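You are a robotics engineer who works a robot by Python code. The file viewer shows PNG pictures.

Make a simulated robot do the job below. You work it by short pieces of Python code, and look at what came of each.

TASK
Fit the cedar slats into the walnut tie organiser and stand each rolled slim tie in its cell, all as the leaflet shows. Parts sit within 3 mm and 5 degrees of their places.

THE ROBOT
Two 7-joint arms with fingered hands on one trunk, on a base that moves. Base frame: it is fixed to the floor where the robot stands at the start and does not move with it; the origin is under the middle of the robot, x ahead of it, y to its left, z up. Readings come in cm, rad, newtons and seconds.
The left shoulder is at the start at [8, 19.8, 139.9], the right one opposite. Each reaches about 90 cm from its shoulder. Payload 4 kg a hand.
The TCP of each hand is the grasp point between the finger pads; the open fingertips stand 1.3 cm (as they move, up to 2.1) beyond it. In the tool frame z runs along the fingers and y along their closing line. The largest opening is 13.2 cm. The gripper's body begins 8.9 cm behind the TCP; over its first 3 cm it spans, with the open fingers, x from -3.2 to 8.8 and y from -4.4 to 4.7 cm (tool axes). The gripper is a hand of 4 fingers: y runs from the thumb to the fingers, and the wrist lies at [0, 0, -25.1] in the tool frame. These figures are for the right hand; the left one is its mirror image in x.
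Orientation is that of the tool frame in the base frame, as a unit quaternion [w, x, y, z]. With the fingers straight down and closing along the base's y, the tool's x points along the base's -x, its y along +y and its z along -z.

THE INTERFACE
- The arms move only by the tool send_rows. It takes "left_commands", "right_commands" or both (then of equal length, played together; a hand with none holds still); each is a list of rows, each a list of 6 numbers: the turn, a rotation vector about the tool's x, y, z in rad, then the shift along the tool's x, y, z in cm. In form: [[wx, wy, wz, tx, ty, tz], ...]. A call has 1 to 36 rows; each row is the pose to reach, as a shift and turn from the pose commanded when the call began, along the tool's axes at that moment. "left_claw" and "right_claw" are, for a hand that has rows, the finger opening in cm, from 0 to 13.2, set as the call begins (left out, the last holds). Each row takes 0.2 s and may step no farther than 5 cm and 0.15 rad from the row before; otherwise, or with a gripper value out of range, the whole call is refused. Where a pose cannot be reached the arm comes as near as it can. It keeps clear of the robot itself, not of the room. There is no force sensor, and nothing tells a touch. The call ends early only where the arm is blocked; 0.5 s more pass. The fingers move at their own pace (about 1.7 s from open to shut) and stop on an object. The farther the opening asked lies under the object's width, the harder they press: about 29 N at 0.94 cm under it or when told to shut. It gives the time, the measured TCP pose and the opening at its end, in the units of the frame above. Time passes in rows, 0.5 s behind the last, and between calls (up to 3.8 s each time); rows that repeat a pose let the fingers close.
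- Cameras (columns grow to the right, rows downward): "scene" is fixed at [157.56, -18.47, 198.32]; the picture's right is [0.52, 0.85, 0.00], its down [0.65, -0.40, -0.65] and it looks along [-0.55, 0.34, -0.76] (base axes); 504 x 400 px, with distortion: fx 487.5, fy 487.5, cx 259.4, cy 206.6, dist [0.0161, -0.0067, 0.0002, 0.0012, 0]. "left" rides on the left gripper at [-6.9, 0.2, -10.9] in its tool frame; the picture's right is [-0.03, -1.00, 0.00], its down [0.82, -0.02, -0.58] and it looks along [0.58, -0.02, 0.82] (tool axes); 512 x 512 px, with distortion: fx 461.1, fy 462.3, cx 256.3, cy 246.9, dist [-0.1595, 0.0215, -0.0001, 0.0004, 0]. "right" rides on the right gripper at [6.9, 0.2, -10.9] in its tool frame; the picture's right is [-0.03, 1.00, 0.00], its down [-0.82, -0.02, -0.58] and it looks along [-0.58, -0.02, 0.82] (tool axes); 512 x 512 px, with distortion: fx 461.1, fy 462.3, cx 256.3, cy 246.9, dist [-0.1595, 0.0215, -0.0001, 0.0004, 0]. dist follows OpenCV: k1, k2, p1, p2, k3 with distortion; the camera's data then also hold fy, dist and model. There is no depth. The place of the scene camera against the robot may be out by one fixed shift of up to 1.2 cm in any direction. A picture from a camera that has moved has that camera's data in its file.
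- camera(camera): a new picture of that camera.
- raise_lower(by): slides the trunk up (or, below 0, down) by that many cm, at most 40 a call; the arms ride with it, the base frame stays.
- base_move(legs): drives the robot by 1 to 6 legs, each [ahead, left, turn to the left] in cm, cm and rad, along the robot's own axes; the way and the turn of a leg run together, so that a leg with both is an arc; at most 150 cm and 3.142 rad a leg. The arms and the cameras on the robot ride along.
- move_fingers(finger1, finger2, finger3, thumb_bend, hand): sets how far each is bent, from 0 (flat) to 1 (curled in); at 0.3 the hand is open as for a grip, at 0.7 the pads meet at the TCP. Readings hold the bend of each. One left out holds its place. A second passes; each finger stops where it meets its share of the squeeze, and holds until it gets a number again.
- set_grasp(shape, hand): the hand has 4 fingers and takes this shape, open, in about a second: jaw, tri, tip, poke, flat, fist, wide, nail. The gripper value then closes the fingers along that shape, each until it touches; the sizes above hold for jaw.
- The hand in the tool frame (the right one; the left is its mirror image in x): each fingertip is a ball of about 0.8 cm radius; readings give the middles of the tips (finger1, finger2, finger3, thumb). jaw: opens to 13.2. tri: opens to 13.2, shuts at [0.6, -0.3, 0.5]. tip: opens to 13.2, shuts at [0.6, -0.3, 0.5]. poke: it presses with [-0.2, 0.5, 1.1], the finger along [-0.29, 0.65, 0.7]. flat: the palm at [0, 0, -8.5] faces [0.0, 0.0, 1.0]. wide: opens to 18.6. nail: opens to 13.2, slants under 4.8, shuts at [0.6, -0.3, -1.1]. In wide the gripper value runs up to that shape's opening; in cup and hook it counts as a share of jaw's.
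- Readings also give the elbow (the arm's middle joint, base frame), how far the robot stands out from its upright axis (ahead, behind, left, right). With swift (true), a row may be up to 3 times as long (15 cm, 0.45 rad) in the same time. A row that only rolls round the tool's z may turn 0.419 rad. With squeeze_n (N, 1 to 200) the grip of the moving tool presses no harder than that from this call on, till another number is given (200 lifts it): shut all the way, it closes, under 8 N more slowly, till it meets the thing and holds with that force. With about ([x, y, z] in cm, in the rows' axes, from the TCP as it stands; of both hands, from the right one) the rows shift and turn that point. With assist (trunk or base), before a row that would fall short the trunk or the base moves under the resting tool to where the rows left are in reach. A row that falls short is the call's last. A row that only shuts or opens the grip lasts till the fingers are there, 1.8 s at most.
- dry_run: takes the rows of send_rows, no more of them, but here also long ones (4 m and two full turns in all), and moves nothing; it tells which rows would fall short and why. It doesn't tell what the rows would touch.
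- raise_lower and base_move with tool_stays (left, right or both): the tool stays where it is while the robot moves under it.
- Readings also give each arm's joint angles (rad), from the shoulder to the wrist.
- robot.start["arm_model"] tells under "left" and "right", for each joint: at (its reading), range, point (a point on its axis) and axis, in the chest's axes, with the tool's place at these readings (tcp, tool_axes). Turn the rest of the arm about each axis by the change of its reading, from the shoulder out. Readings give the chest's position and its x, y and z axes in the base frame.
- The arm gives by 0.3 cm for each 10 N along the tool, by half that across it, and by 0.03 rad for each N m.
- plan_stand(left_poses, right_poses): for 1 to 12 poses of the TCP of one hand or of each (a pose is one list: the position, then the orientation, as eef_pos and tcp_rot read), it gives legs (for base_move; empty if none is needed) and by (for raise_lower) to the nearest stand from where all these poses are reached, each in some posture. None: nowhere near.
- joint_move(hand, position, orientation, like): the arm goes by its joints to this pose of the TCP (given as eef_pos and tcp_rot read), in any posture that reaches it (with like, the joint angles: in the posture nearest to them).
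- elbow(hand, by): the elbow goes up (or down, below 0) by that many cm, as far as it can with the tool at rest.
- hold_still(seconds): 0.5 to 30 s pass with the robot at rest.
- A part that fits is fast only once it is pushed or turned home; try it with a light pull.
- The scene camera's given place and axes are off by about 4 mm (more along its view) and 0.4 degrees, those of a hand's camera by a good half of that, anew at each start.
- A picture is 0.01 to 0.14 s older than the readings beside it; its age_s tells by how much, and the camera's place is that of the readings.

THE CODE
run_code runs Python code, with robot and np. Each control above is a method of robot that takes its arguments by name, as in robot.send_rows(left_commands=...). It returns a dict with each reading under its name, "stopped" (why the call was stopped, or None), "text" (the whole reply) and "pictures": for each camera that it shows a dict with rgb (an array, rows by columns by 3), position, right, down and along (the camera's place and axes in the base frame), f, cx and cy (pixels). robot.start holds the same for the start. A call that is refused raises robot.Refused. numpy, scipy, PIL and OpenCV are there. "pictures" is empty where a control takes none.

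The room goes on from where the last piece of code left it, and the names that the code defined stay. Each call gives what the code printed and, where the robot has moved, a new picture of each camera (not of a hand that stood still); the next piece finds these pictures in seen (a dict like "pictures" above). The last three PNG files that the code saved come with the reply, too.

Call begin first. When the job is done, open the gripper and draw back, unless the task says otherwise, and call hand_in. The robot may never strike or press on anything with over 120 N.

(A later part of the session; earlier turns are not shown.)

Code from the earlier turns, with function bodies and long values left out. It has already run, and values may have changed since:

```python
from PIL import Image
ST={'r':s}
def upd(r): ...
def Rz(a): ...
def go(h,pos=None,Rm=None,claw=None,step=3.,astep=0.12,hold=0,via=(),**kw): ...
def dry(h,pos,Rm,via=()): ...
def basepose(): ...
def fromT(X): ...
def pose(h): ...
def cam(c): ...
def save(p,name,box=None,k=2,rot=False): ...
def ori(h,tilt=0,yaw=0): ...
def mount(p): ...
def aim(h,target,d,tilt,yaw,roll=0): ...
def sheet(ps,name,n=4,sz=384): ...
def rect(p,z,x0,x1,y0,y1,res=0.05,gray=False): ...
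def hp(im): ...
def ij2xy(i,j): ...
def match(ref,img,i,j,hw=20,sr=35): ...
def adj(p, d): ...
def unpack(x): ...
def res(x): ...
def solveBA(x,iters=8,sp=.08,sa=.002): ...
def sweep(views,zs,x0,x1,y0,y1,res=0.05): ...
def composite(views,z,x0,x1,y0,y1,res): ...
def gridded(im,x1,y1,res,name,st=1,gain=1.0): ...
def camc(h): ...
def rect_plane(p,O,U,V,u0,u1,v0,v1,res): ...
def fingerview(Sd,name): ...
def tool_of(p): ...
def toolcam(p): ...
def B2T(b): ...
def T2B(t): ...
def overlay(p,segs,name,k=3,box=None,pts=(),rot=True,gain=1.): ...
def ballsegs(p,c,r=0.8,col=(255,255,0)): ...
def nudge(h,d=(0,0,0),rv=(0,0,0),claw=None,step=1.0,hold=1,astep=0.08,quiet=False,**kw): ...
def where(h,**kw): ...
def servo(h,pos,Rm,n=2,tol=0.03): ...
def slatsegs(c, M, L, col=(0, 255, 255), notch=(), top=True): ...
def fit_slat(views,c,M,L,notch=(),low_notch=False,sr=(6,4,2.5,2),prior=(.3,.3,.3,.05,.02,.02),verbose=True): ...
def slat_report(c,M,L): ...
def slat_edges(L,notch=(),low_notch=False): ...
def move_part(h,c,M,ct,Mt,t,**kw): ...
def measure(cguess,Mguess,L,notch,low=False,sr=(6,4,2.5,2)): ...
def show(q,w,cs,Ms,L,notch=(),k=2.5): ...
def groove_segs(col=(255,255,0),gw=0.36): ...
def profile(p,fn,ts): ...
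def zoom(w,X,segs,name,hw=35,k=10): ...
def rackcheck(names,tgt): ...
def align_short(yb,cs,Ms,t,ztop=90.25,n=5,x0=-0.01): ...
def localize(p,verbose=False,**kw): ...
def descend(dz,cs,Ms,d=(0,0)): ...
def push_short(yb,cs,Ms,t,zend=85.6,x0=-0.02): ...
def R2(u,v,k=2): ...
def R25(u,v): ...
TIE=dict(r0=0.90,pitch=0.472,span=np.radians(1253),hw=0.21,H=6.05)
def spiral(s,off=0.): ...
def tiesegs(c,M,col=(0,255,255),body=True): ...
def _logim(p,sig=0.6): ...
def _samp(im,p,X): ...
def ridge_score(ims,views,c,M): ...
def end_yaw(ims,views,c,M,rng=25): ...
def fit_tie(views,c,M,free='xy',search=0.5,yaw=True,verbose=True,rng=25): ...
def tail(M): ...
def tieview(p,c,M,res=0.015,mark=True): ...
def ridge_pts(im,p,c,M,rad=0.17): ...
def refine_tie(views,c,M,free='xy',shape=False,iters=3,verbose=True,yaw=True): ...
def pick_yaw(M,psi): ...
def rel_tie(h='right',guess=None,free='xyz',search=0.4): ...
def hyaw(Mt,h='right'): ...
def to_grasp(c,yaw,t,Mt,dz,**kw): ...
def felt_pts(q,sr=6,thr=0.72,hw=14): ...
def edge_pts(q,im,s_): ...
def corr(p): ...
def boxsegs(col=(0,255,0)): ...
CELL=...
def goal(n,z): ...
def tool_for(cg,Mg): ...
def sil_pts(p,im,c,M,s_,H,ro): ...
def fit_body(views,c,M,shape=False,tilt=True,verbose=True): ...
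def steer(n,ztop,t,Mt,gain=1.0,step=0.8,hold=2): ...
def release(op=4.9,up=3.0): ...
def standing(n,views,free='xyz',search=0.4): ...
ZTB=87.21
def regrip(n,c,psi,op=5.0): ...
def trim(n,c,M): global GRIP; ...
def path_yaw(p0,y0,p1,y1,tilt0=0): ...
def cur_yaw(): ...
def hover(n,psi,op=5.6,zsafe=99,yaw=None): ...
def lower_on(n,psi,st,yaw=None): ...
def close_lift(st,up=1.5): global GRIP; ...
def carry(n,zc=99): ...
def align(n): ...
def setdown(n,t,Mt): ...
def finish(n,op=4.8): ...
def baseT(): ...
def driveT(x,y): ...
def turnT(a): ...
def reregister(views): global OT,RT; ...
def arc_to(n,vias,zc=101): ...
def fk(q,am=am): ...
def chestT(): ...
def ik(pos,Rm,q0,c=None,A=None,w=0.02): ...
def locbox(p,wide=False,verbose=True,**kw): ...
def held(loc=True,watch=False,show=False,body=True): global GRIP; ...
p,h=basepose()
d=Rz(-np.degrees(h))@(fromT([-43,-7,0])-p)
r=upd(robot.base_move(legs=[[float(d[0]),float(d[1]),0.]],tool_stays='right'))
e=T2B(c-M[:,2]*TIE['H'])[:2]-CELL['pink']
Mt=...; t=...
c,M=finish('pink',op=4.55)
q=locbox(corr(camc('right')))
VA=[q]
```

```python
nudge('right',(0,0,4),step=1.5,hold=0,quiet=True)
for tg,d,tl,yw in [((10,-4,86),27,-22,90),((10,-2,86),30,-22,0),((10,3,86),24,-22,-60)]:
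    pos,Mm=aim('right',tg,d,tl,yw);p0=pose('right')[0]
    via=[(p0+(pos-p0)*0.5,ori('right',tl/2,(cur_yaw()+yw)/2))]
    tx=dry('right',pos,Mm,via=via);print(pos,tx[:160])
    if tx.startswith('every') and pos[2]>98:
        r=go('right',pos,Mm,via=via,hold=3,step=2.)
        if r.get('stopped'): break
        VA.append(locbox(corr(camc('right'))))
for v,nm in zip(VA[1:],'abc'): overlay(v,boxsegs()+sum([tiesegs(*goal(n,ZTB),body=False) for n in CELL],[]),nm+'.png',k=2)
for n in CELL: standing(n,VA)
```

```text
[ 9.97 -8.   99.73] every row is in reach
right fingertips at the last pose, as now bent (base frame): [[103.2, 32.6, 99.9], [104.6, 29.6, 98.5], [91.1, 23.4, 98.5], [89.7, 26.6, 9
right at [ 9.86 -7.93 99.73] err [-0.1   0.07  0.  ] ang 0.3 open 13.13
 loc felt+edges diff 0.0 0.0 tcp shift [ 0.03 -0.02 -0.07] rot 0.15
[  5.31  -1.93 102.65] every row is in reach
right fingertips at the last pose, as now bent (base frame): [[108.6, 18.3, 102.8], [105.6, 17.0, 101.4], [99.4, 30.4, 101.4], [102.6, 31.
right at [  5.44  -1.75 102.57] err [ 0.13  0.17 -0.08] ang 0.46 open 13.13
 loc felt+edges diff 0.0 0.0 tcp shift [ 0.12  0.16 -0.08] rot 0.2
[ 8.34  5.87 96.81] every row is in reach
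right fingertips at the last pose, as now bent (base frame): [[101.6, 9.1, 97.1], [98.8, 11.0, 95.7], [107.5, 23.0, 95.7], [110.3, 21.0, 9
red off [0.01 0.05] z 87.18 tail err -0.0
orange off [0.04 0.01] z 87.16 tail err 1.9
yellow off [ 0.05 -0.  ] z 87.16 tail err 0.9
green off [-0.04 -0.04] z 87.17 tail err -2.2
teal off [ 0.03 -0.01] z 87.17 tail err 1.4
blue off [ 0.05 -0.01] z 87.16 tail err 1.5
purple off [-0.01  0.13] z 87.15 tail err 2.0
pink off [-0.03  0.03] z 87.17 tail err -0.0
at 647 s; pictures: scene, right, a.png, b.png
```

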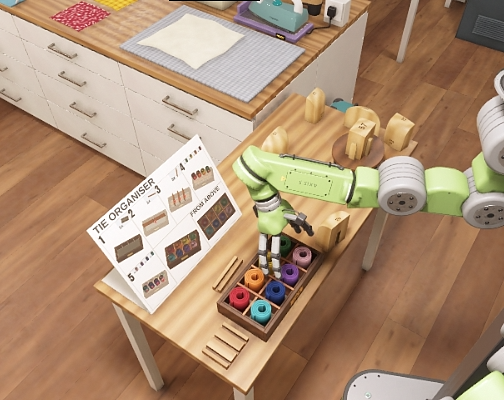

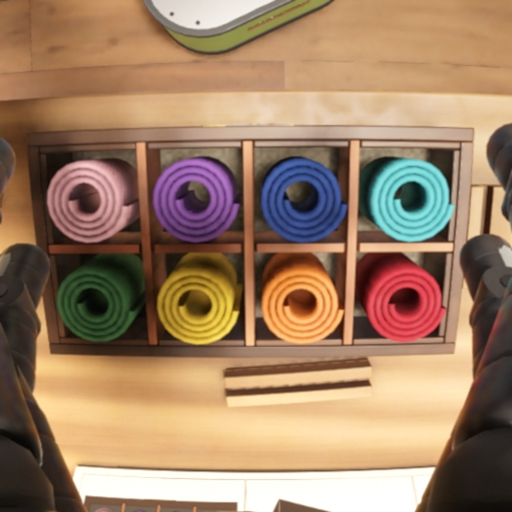

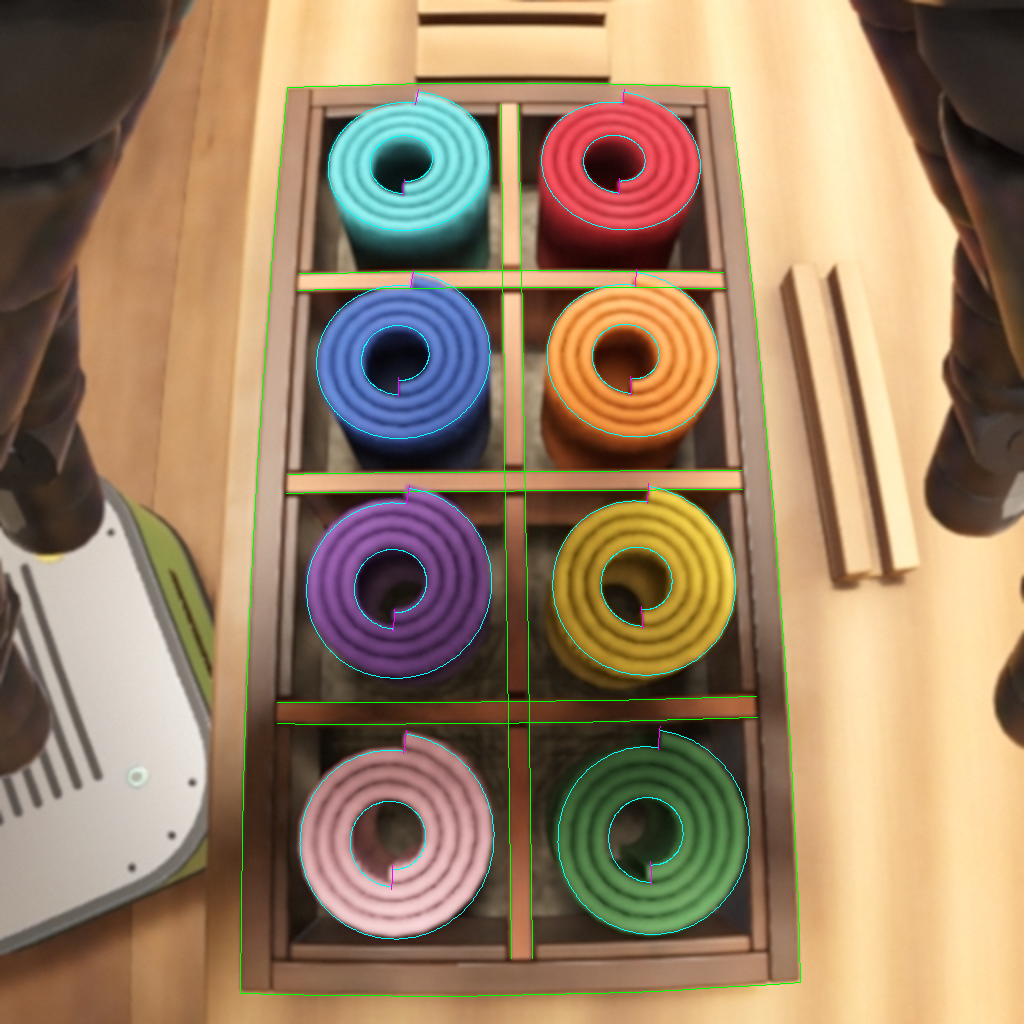

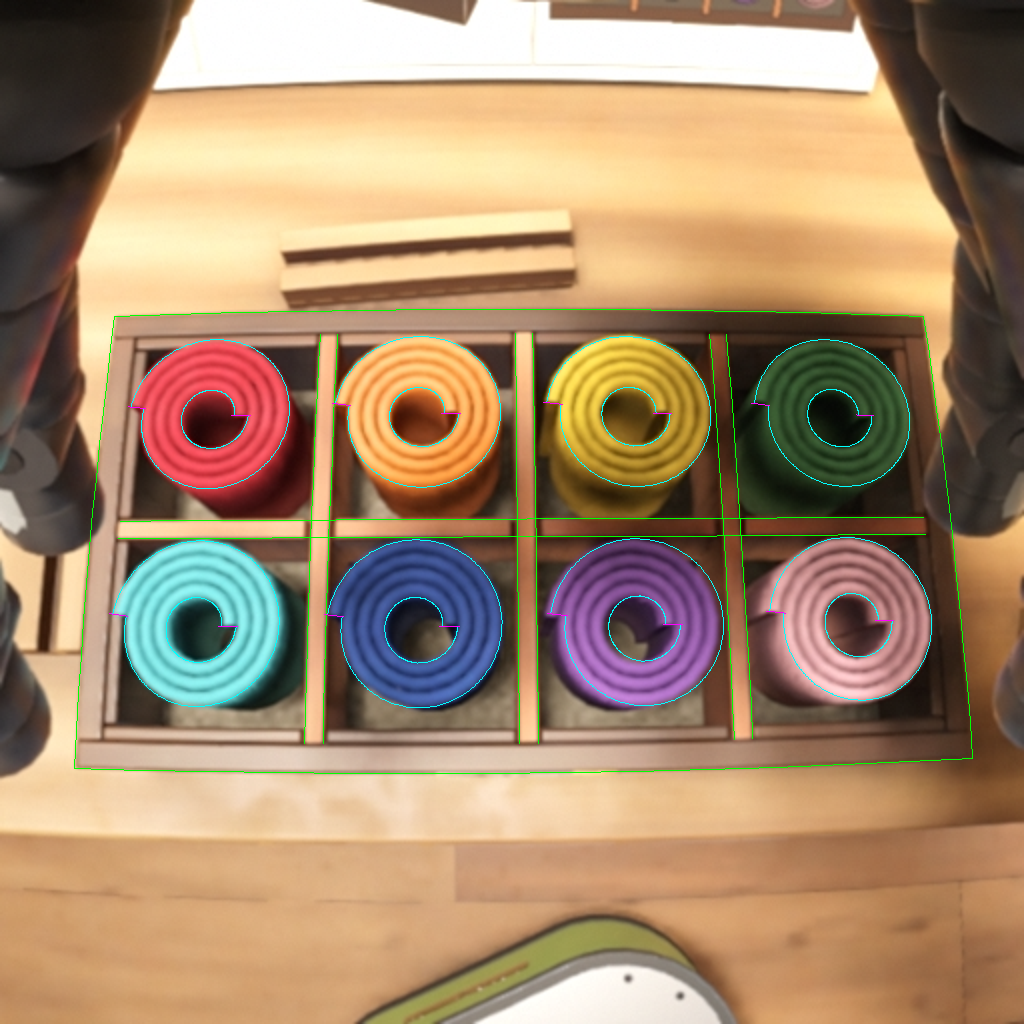

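```python
tg=[8,-3,112];tx=dry('right',tg,ori('right',-22,0));print(tx[:200])
if tx.startswith('every'): go('right',tg,ori('right',-22,0),step=2.,hold=1)
print(ST['r']['trunk travel left (down, up)'])
r=upd(robot.raise_lower(by=3));r=upd(robot.hold_still(seconds=3))
q=locbox(corr(camc('right')));save(q,'a.png',k=2,rot=True)
for n in CELL: standing(n,[q],free='xy')
s=robot.camera(camera='scene');Image.fromarray(s['pictures']['scene']['rgb']).resize((1260,1000),Image.LANCZOS).save('b.png')
Image.fromarray(robot.start['pictures']['scene']['rgb']).resize((1260,1000),Image.LANCZOS).save('c.png')
print(pose('right')[0],pose('left')[0],r['right_opening'],r['left_opening'])
```

```text
right hand would fall short: row 2 (row 2: joint 3, 4, 6 at its end (1 is at the shoulder); short by 4.8 cm and 0.0 rad; no clear posture reaches the last pose from here; it does with the base 0.0 cm 
[-80.5, 3.5]
 loc felt+edges diff 0.0 0.0 tcp shift [ 0.02  0.29 -0.06] rot 0.33
red off [-0.01  0.04] z 87.21 tail err 2.8
orange off [0.03 0.01] z 87.21 tail err 1.6
yellow off [0.06 0.01] z 87.21 tail err 1.0
green off [ 0.01 -0.04] z 87.21 tail err -1.5
teal off [ 0.03 -0.02] z 87.21 tail err 0.7
blue off [ 0.05 -0.01] z 87.21 tail err 1.5
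purple off [-0.    0.15] z 87.21 tail err 1.9
pink off [-0.01  0.04] z 87.21 tail err -0.2
[  5.38  -1.53 104.17] [-25.72  49.97 104.96] 13.13 13.12
at 651 s; pictures: scene, right, left, a.png, b.png, c.png
```

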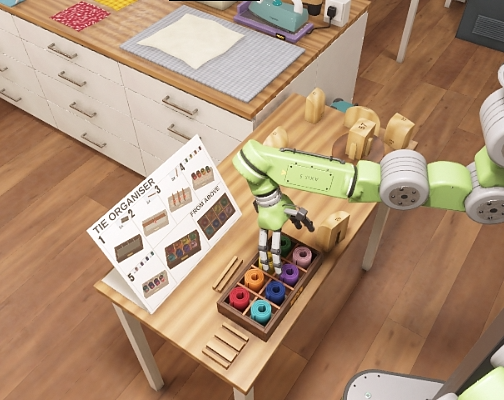

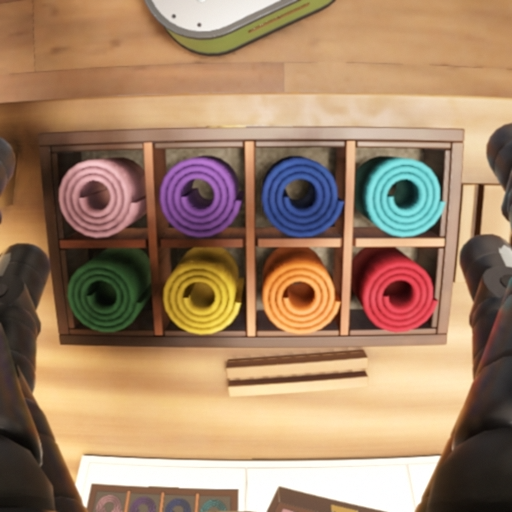

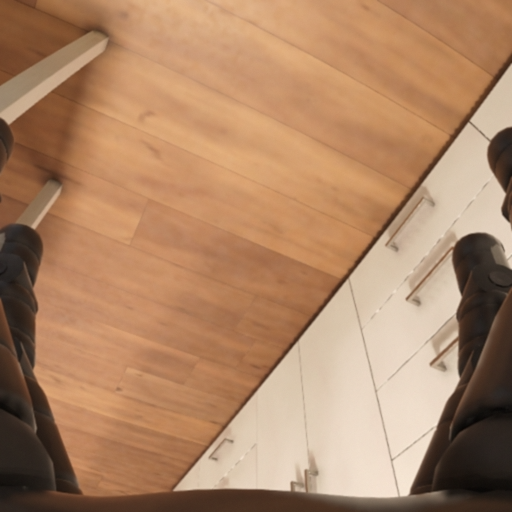

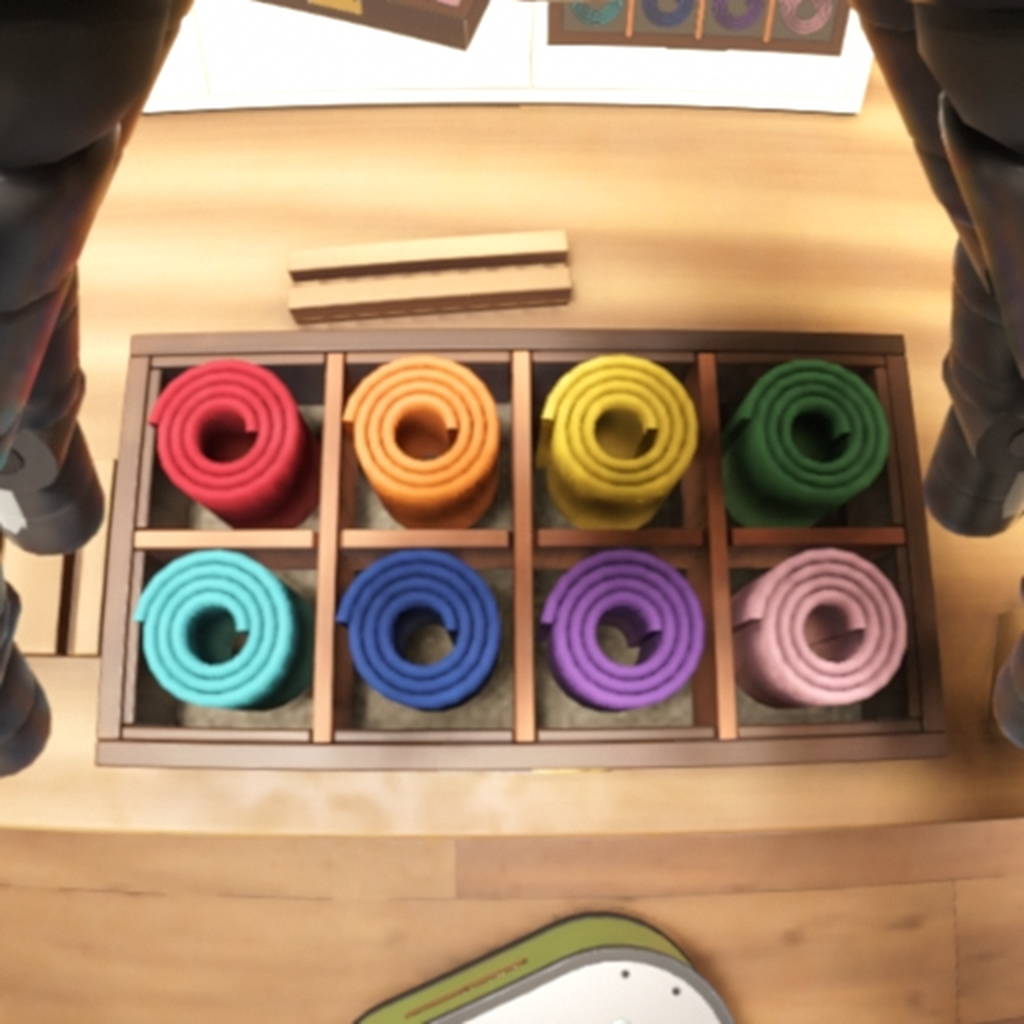

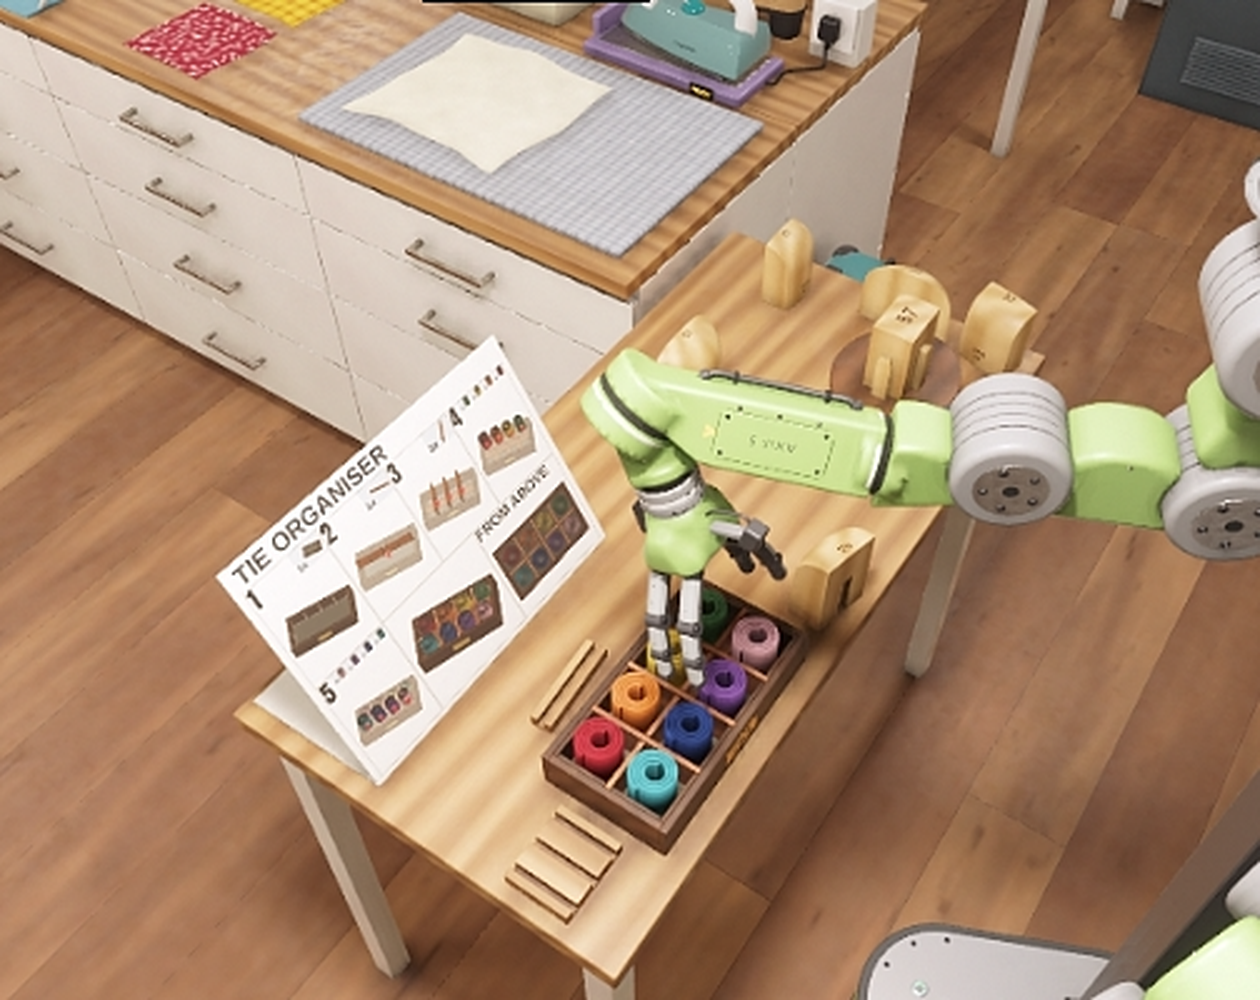

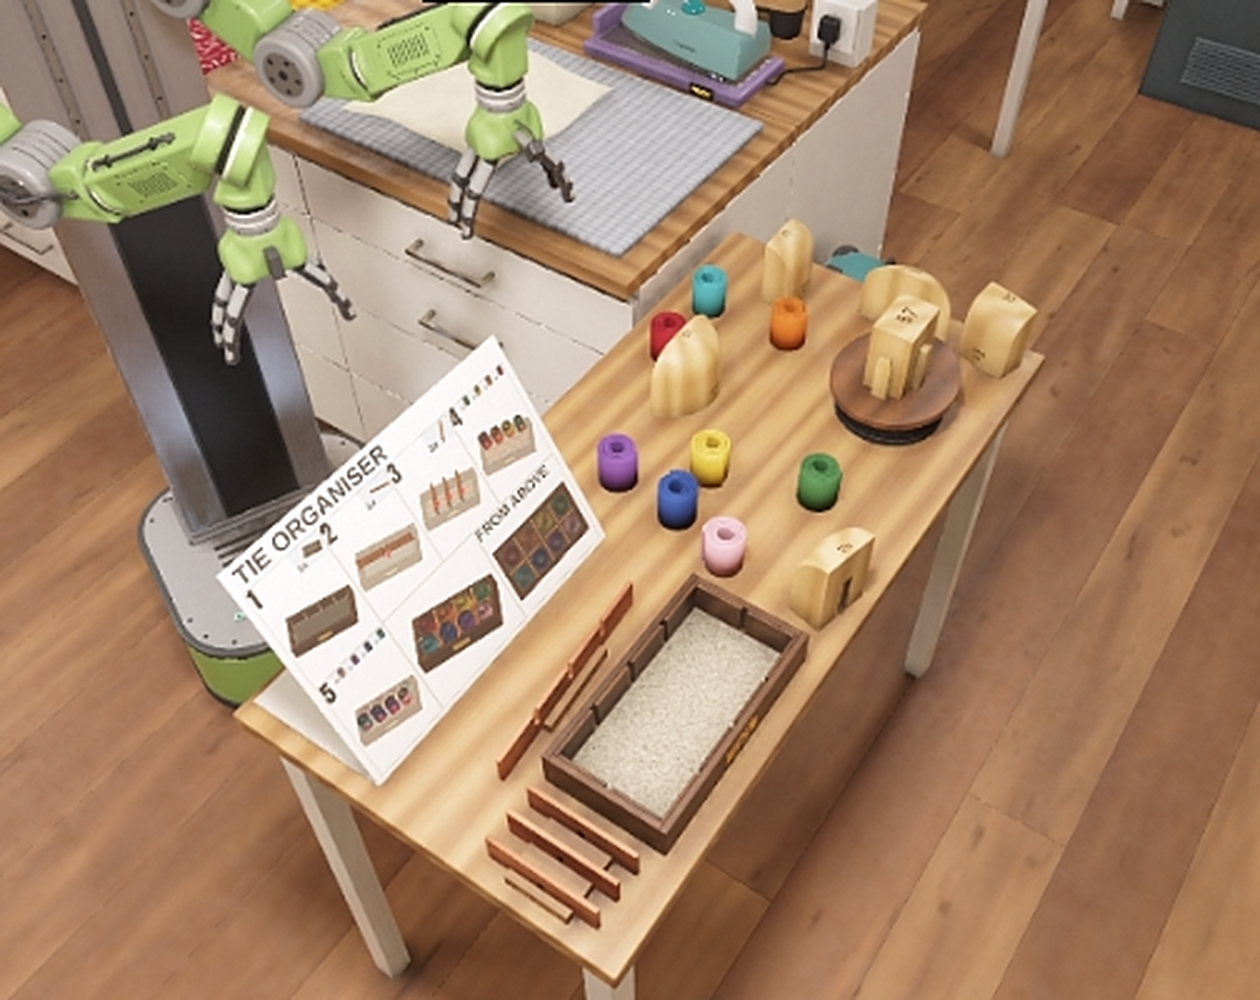

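```python
via=[(np.array([10,-6,106.]),ori('right',0,0)),(np.array([11,-26,106.]),ori('right',0,-20)),(np.array([3,-44,106.]),ori('right',0,-40))]
tg=[-12,-56,106];Mm=ori('right',0,-60)
tx=dry('right',tg,Mm,via=via);print(tx[:250])
if tx.startswith('every'): go('right',tg,Mm,via=via,step=2.5,hold=2)
s=robot.camera(camera='scene');Image.fromarray(s['pictures']['scene']['rgb']).resize((1260,1000),Image.LANCZOS).save('a.png')
```

```text
every row is in reach
right fingertips at the last pose, as now bent (base frame): [[94.6, 74.0, 105.4], [91.7, 76.1, 105.4], [100.3, 88.1, 105.4], [103.3, 85.9, 105.4]]
right at [-12.16 -56.13 106.02] err [-0.16 -0.13  0.02] ang 0.31 open 13.13
at 657 s; pictures: scene, right, a.png
```

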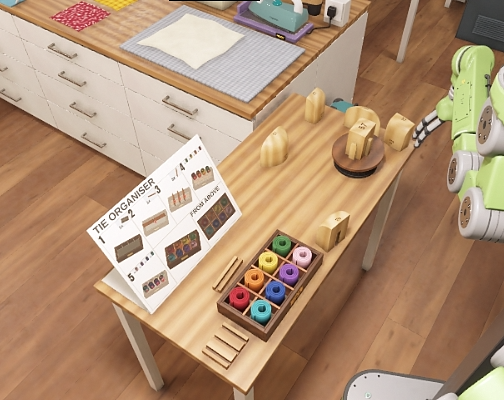

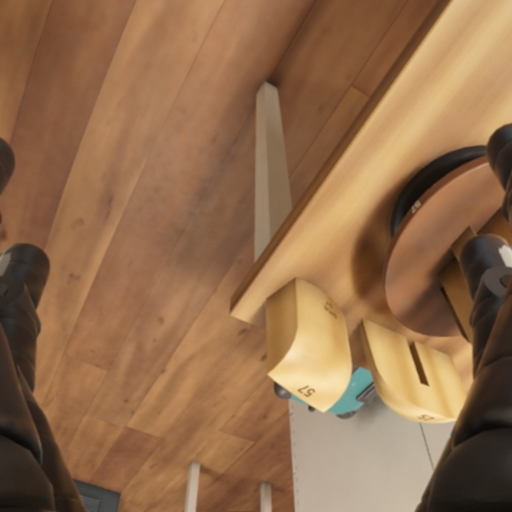

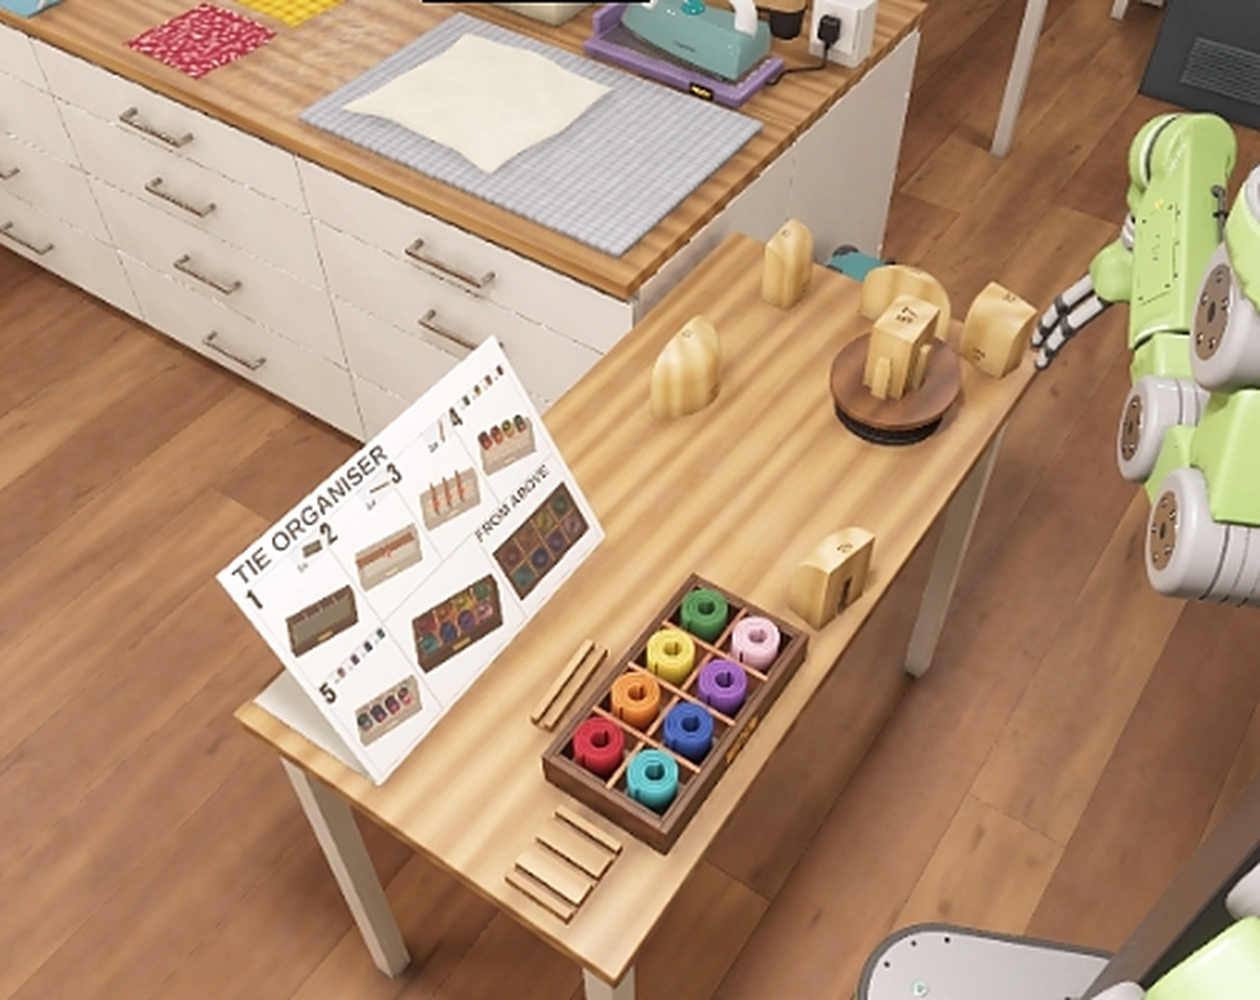

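Request:
hand_in()

```text
Handed in.
```

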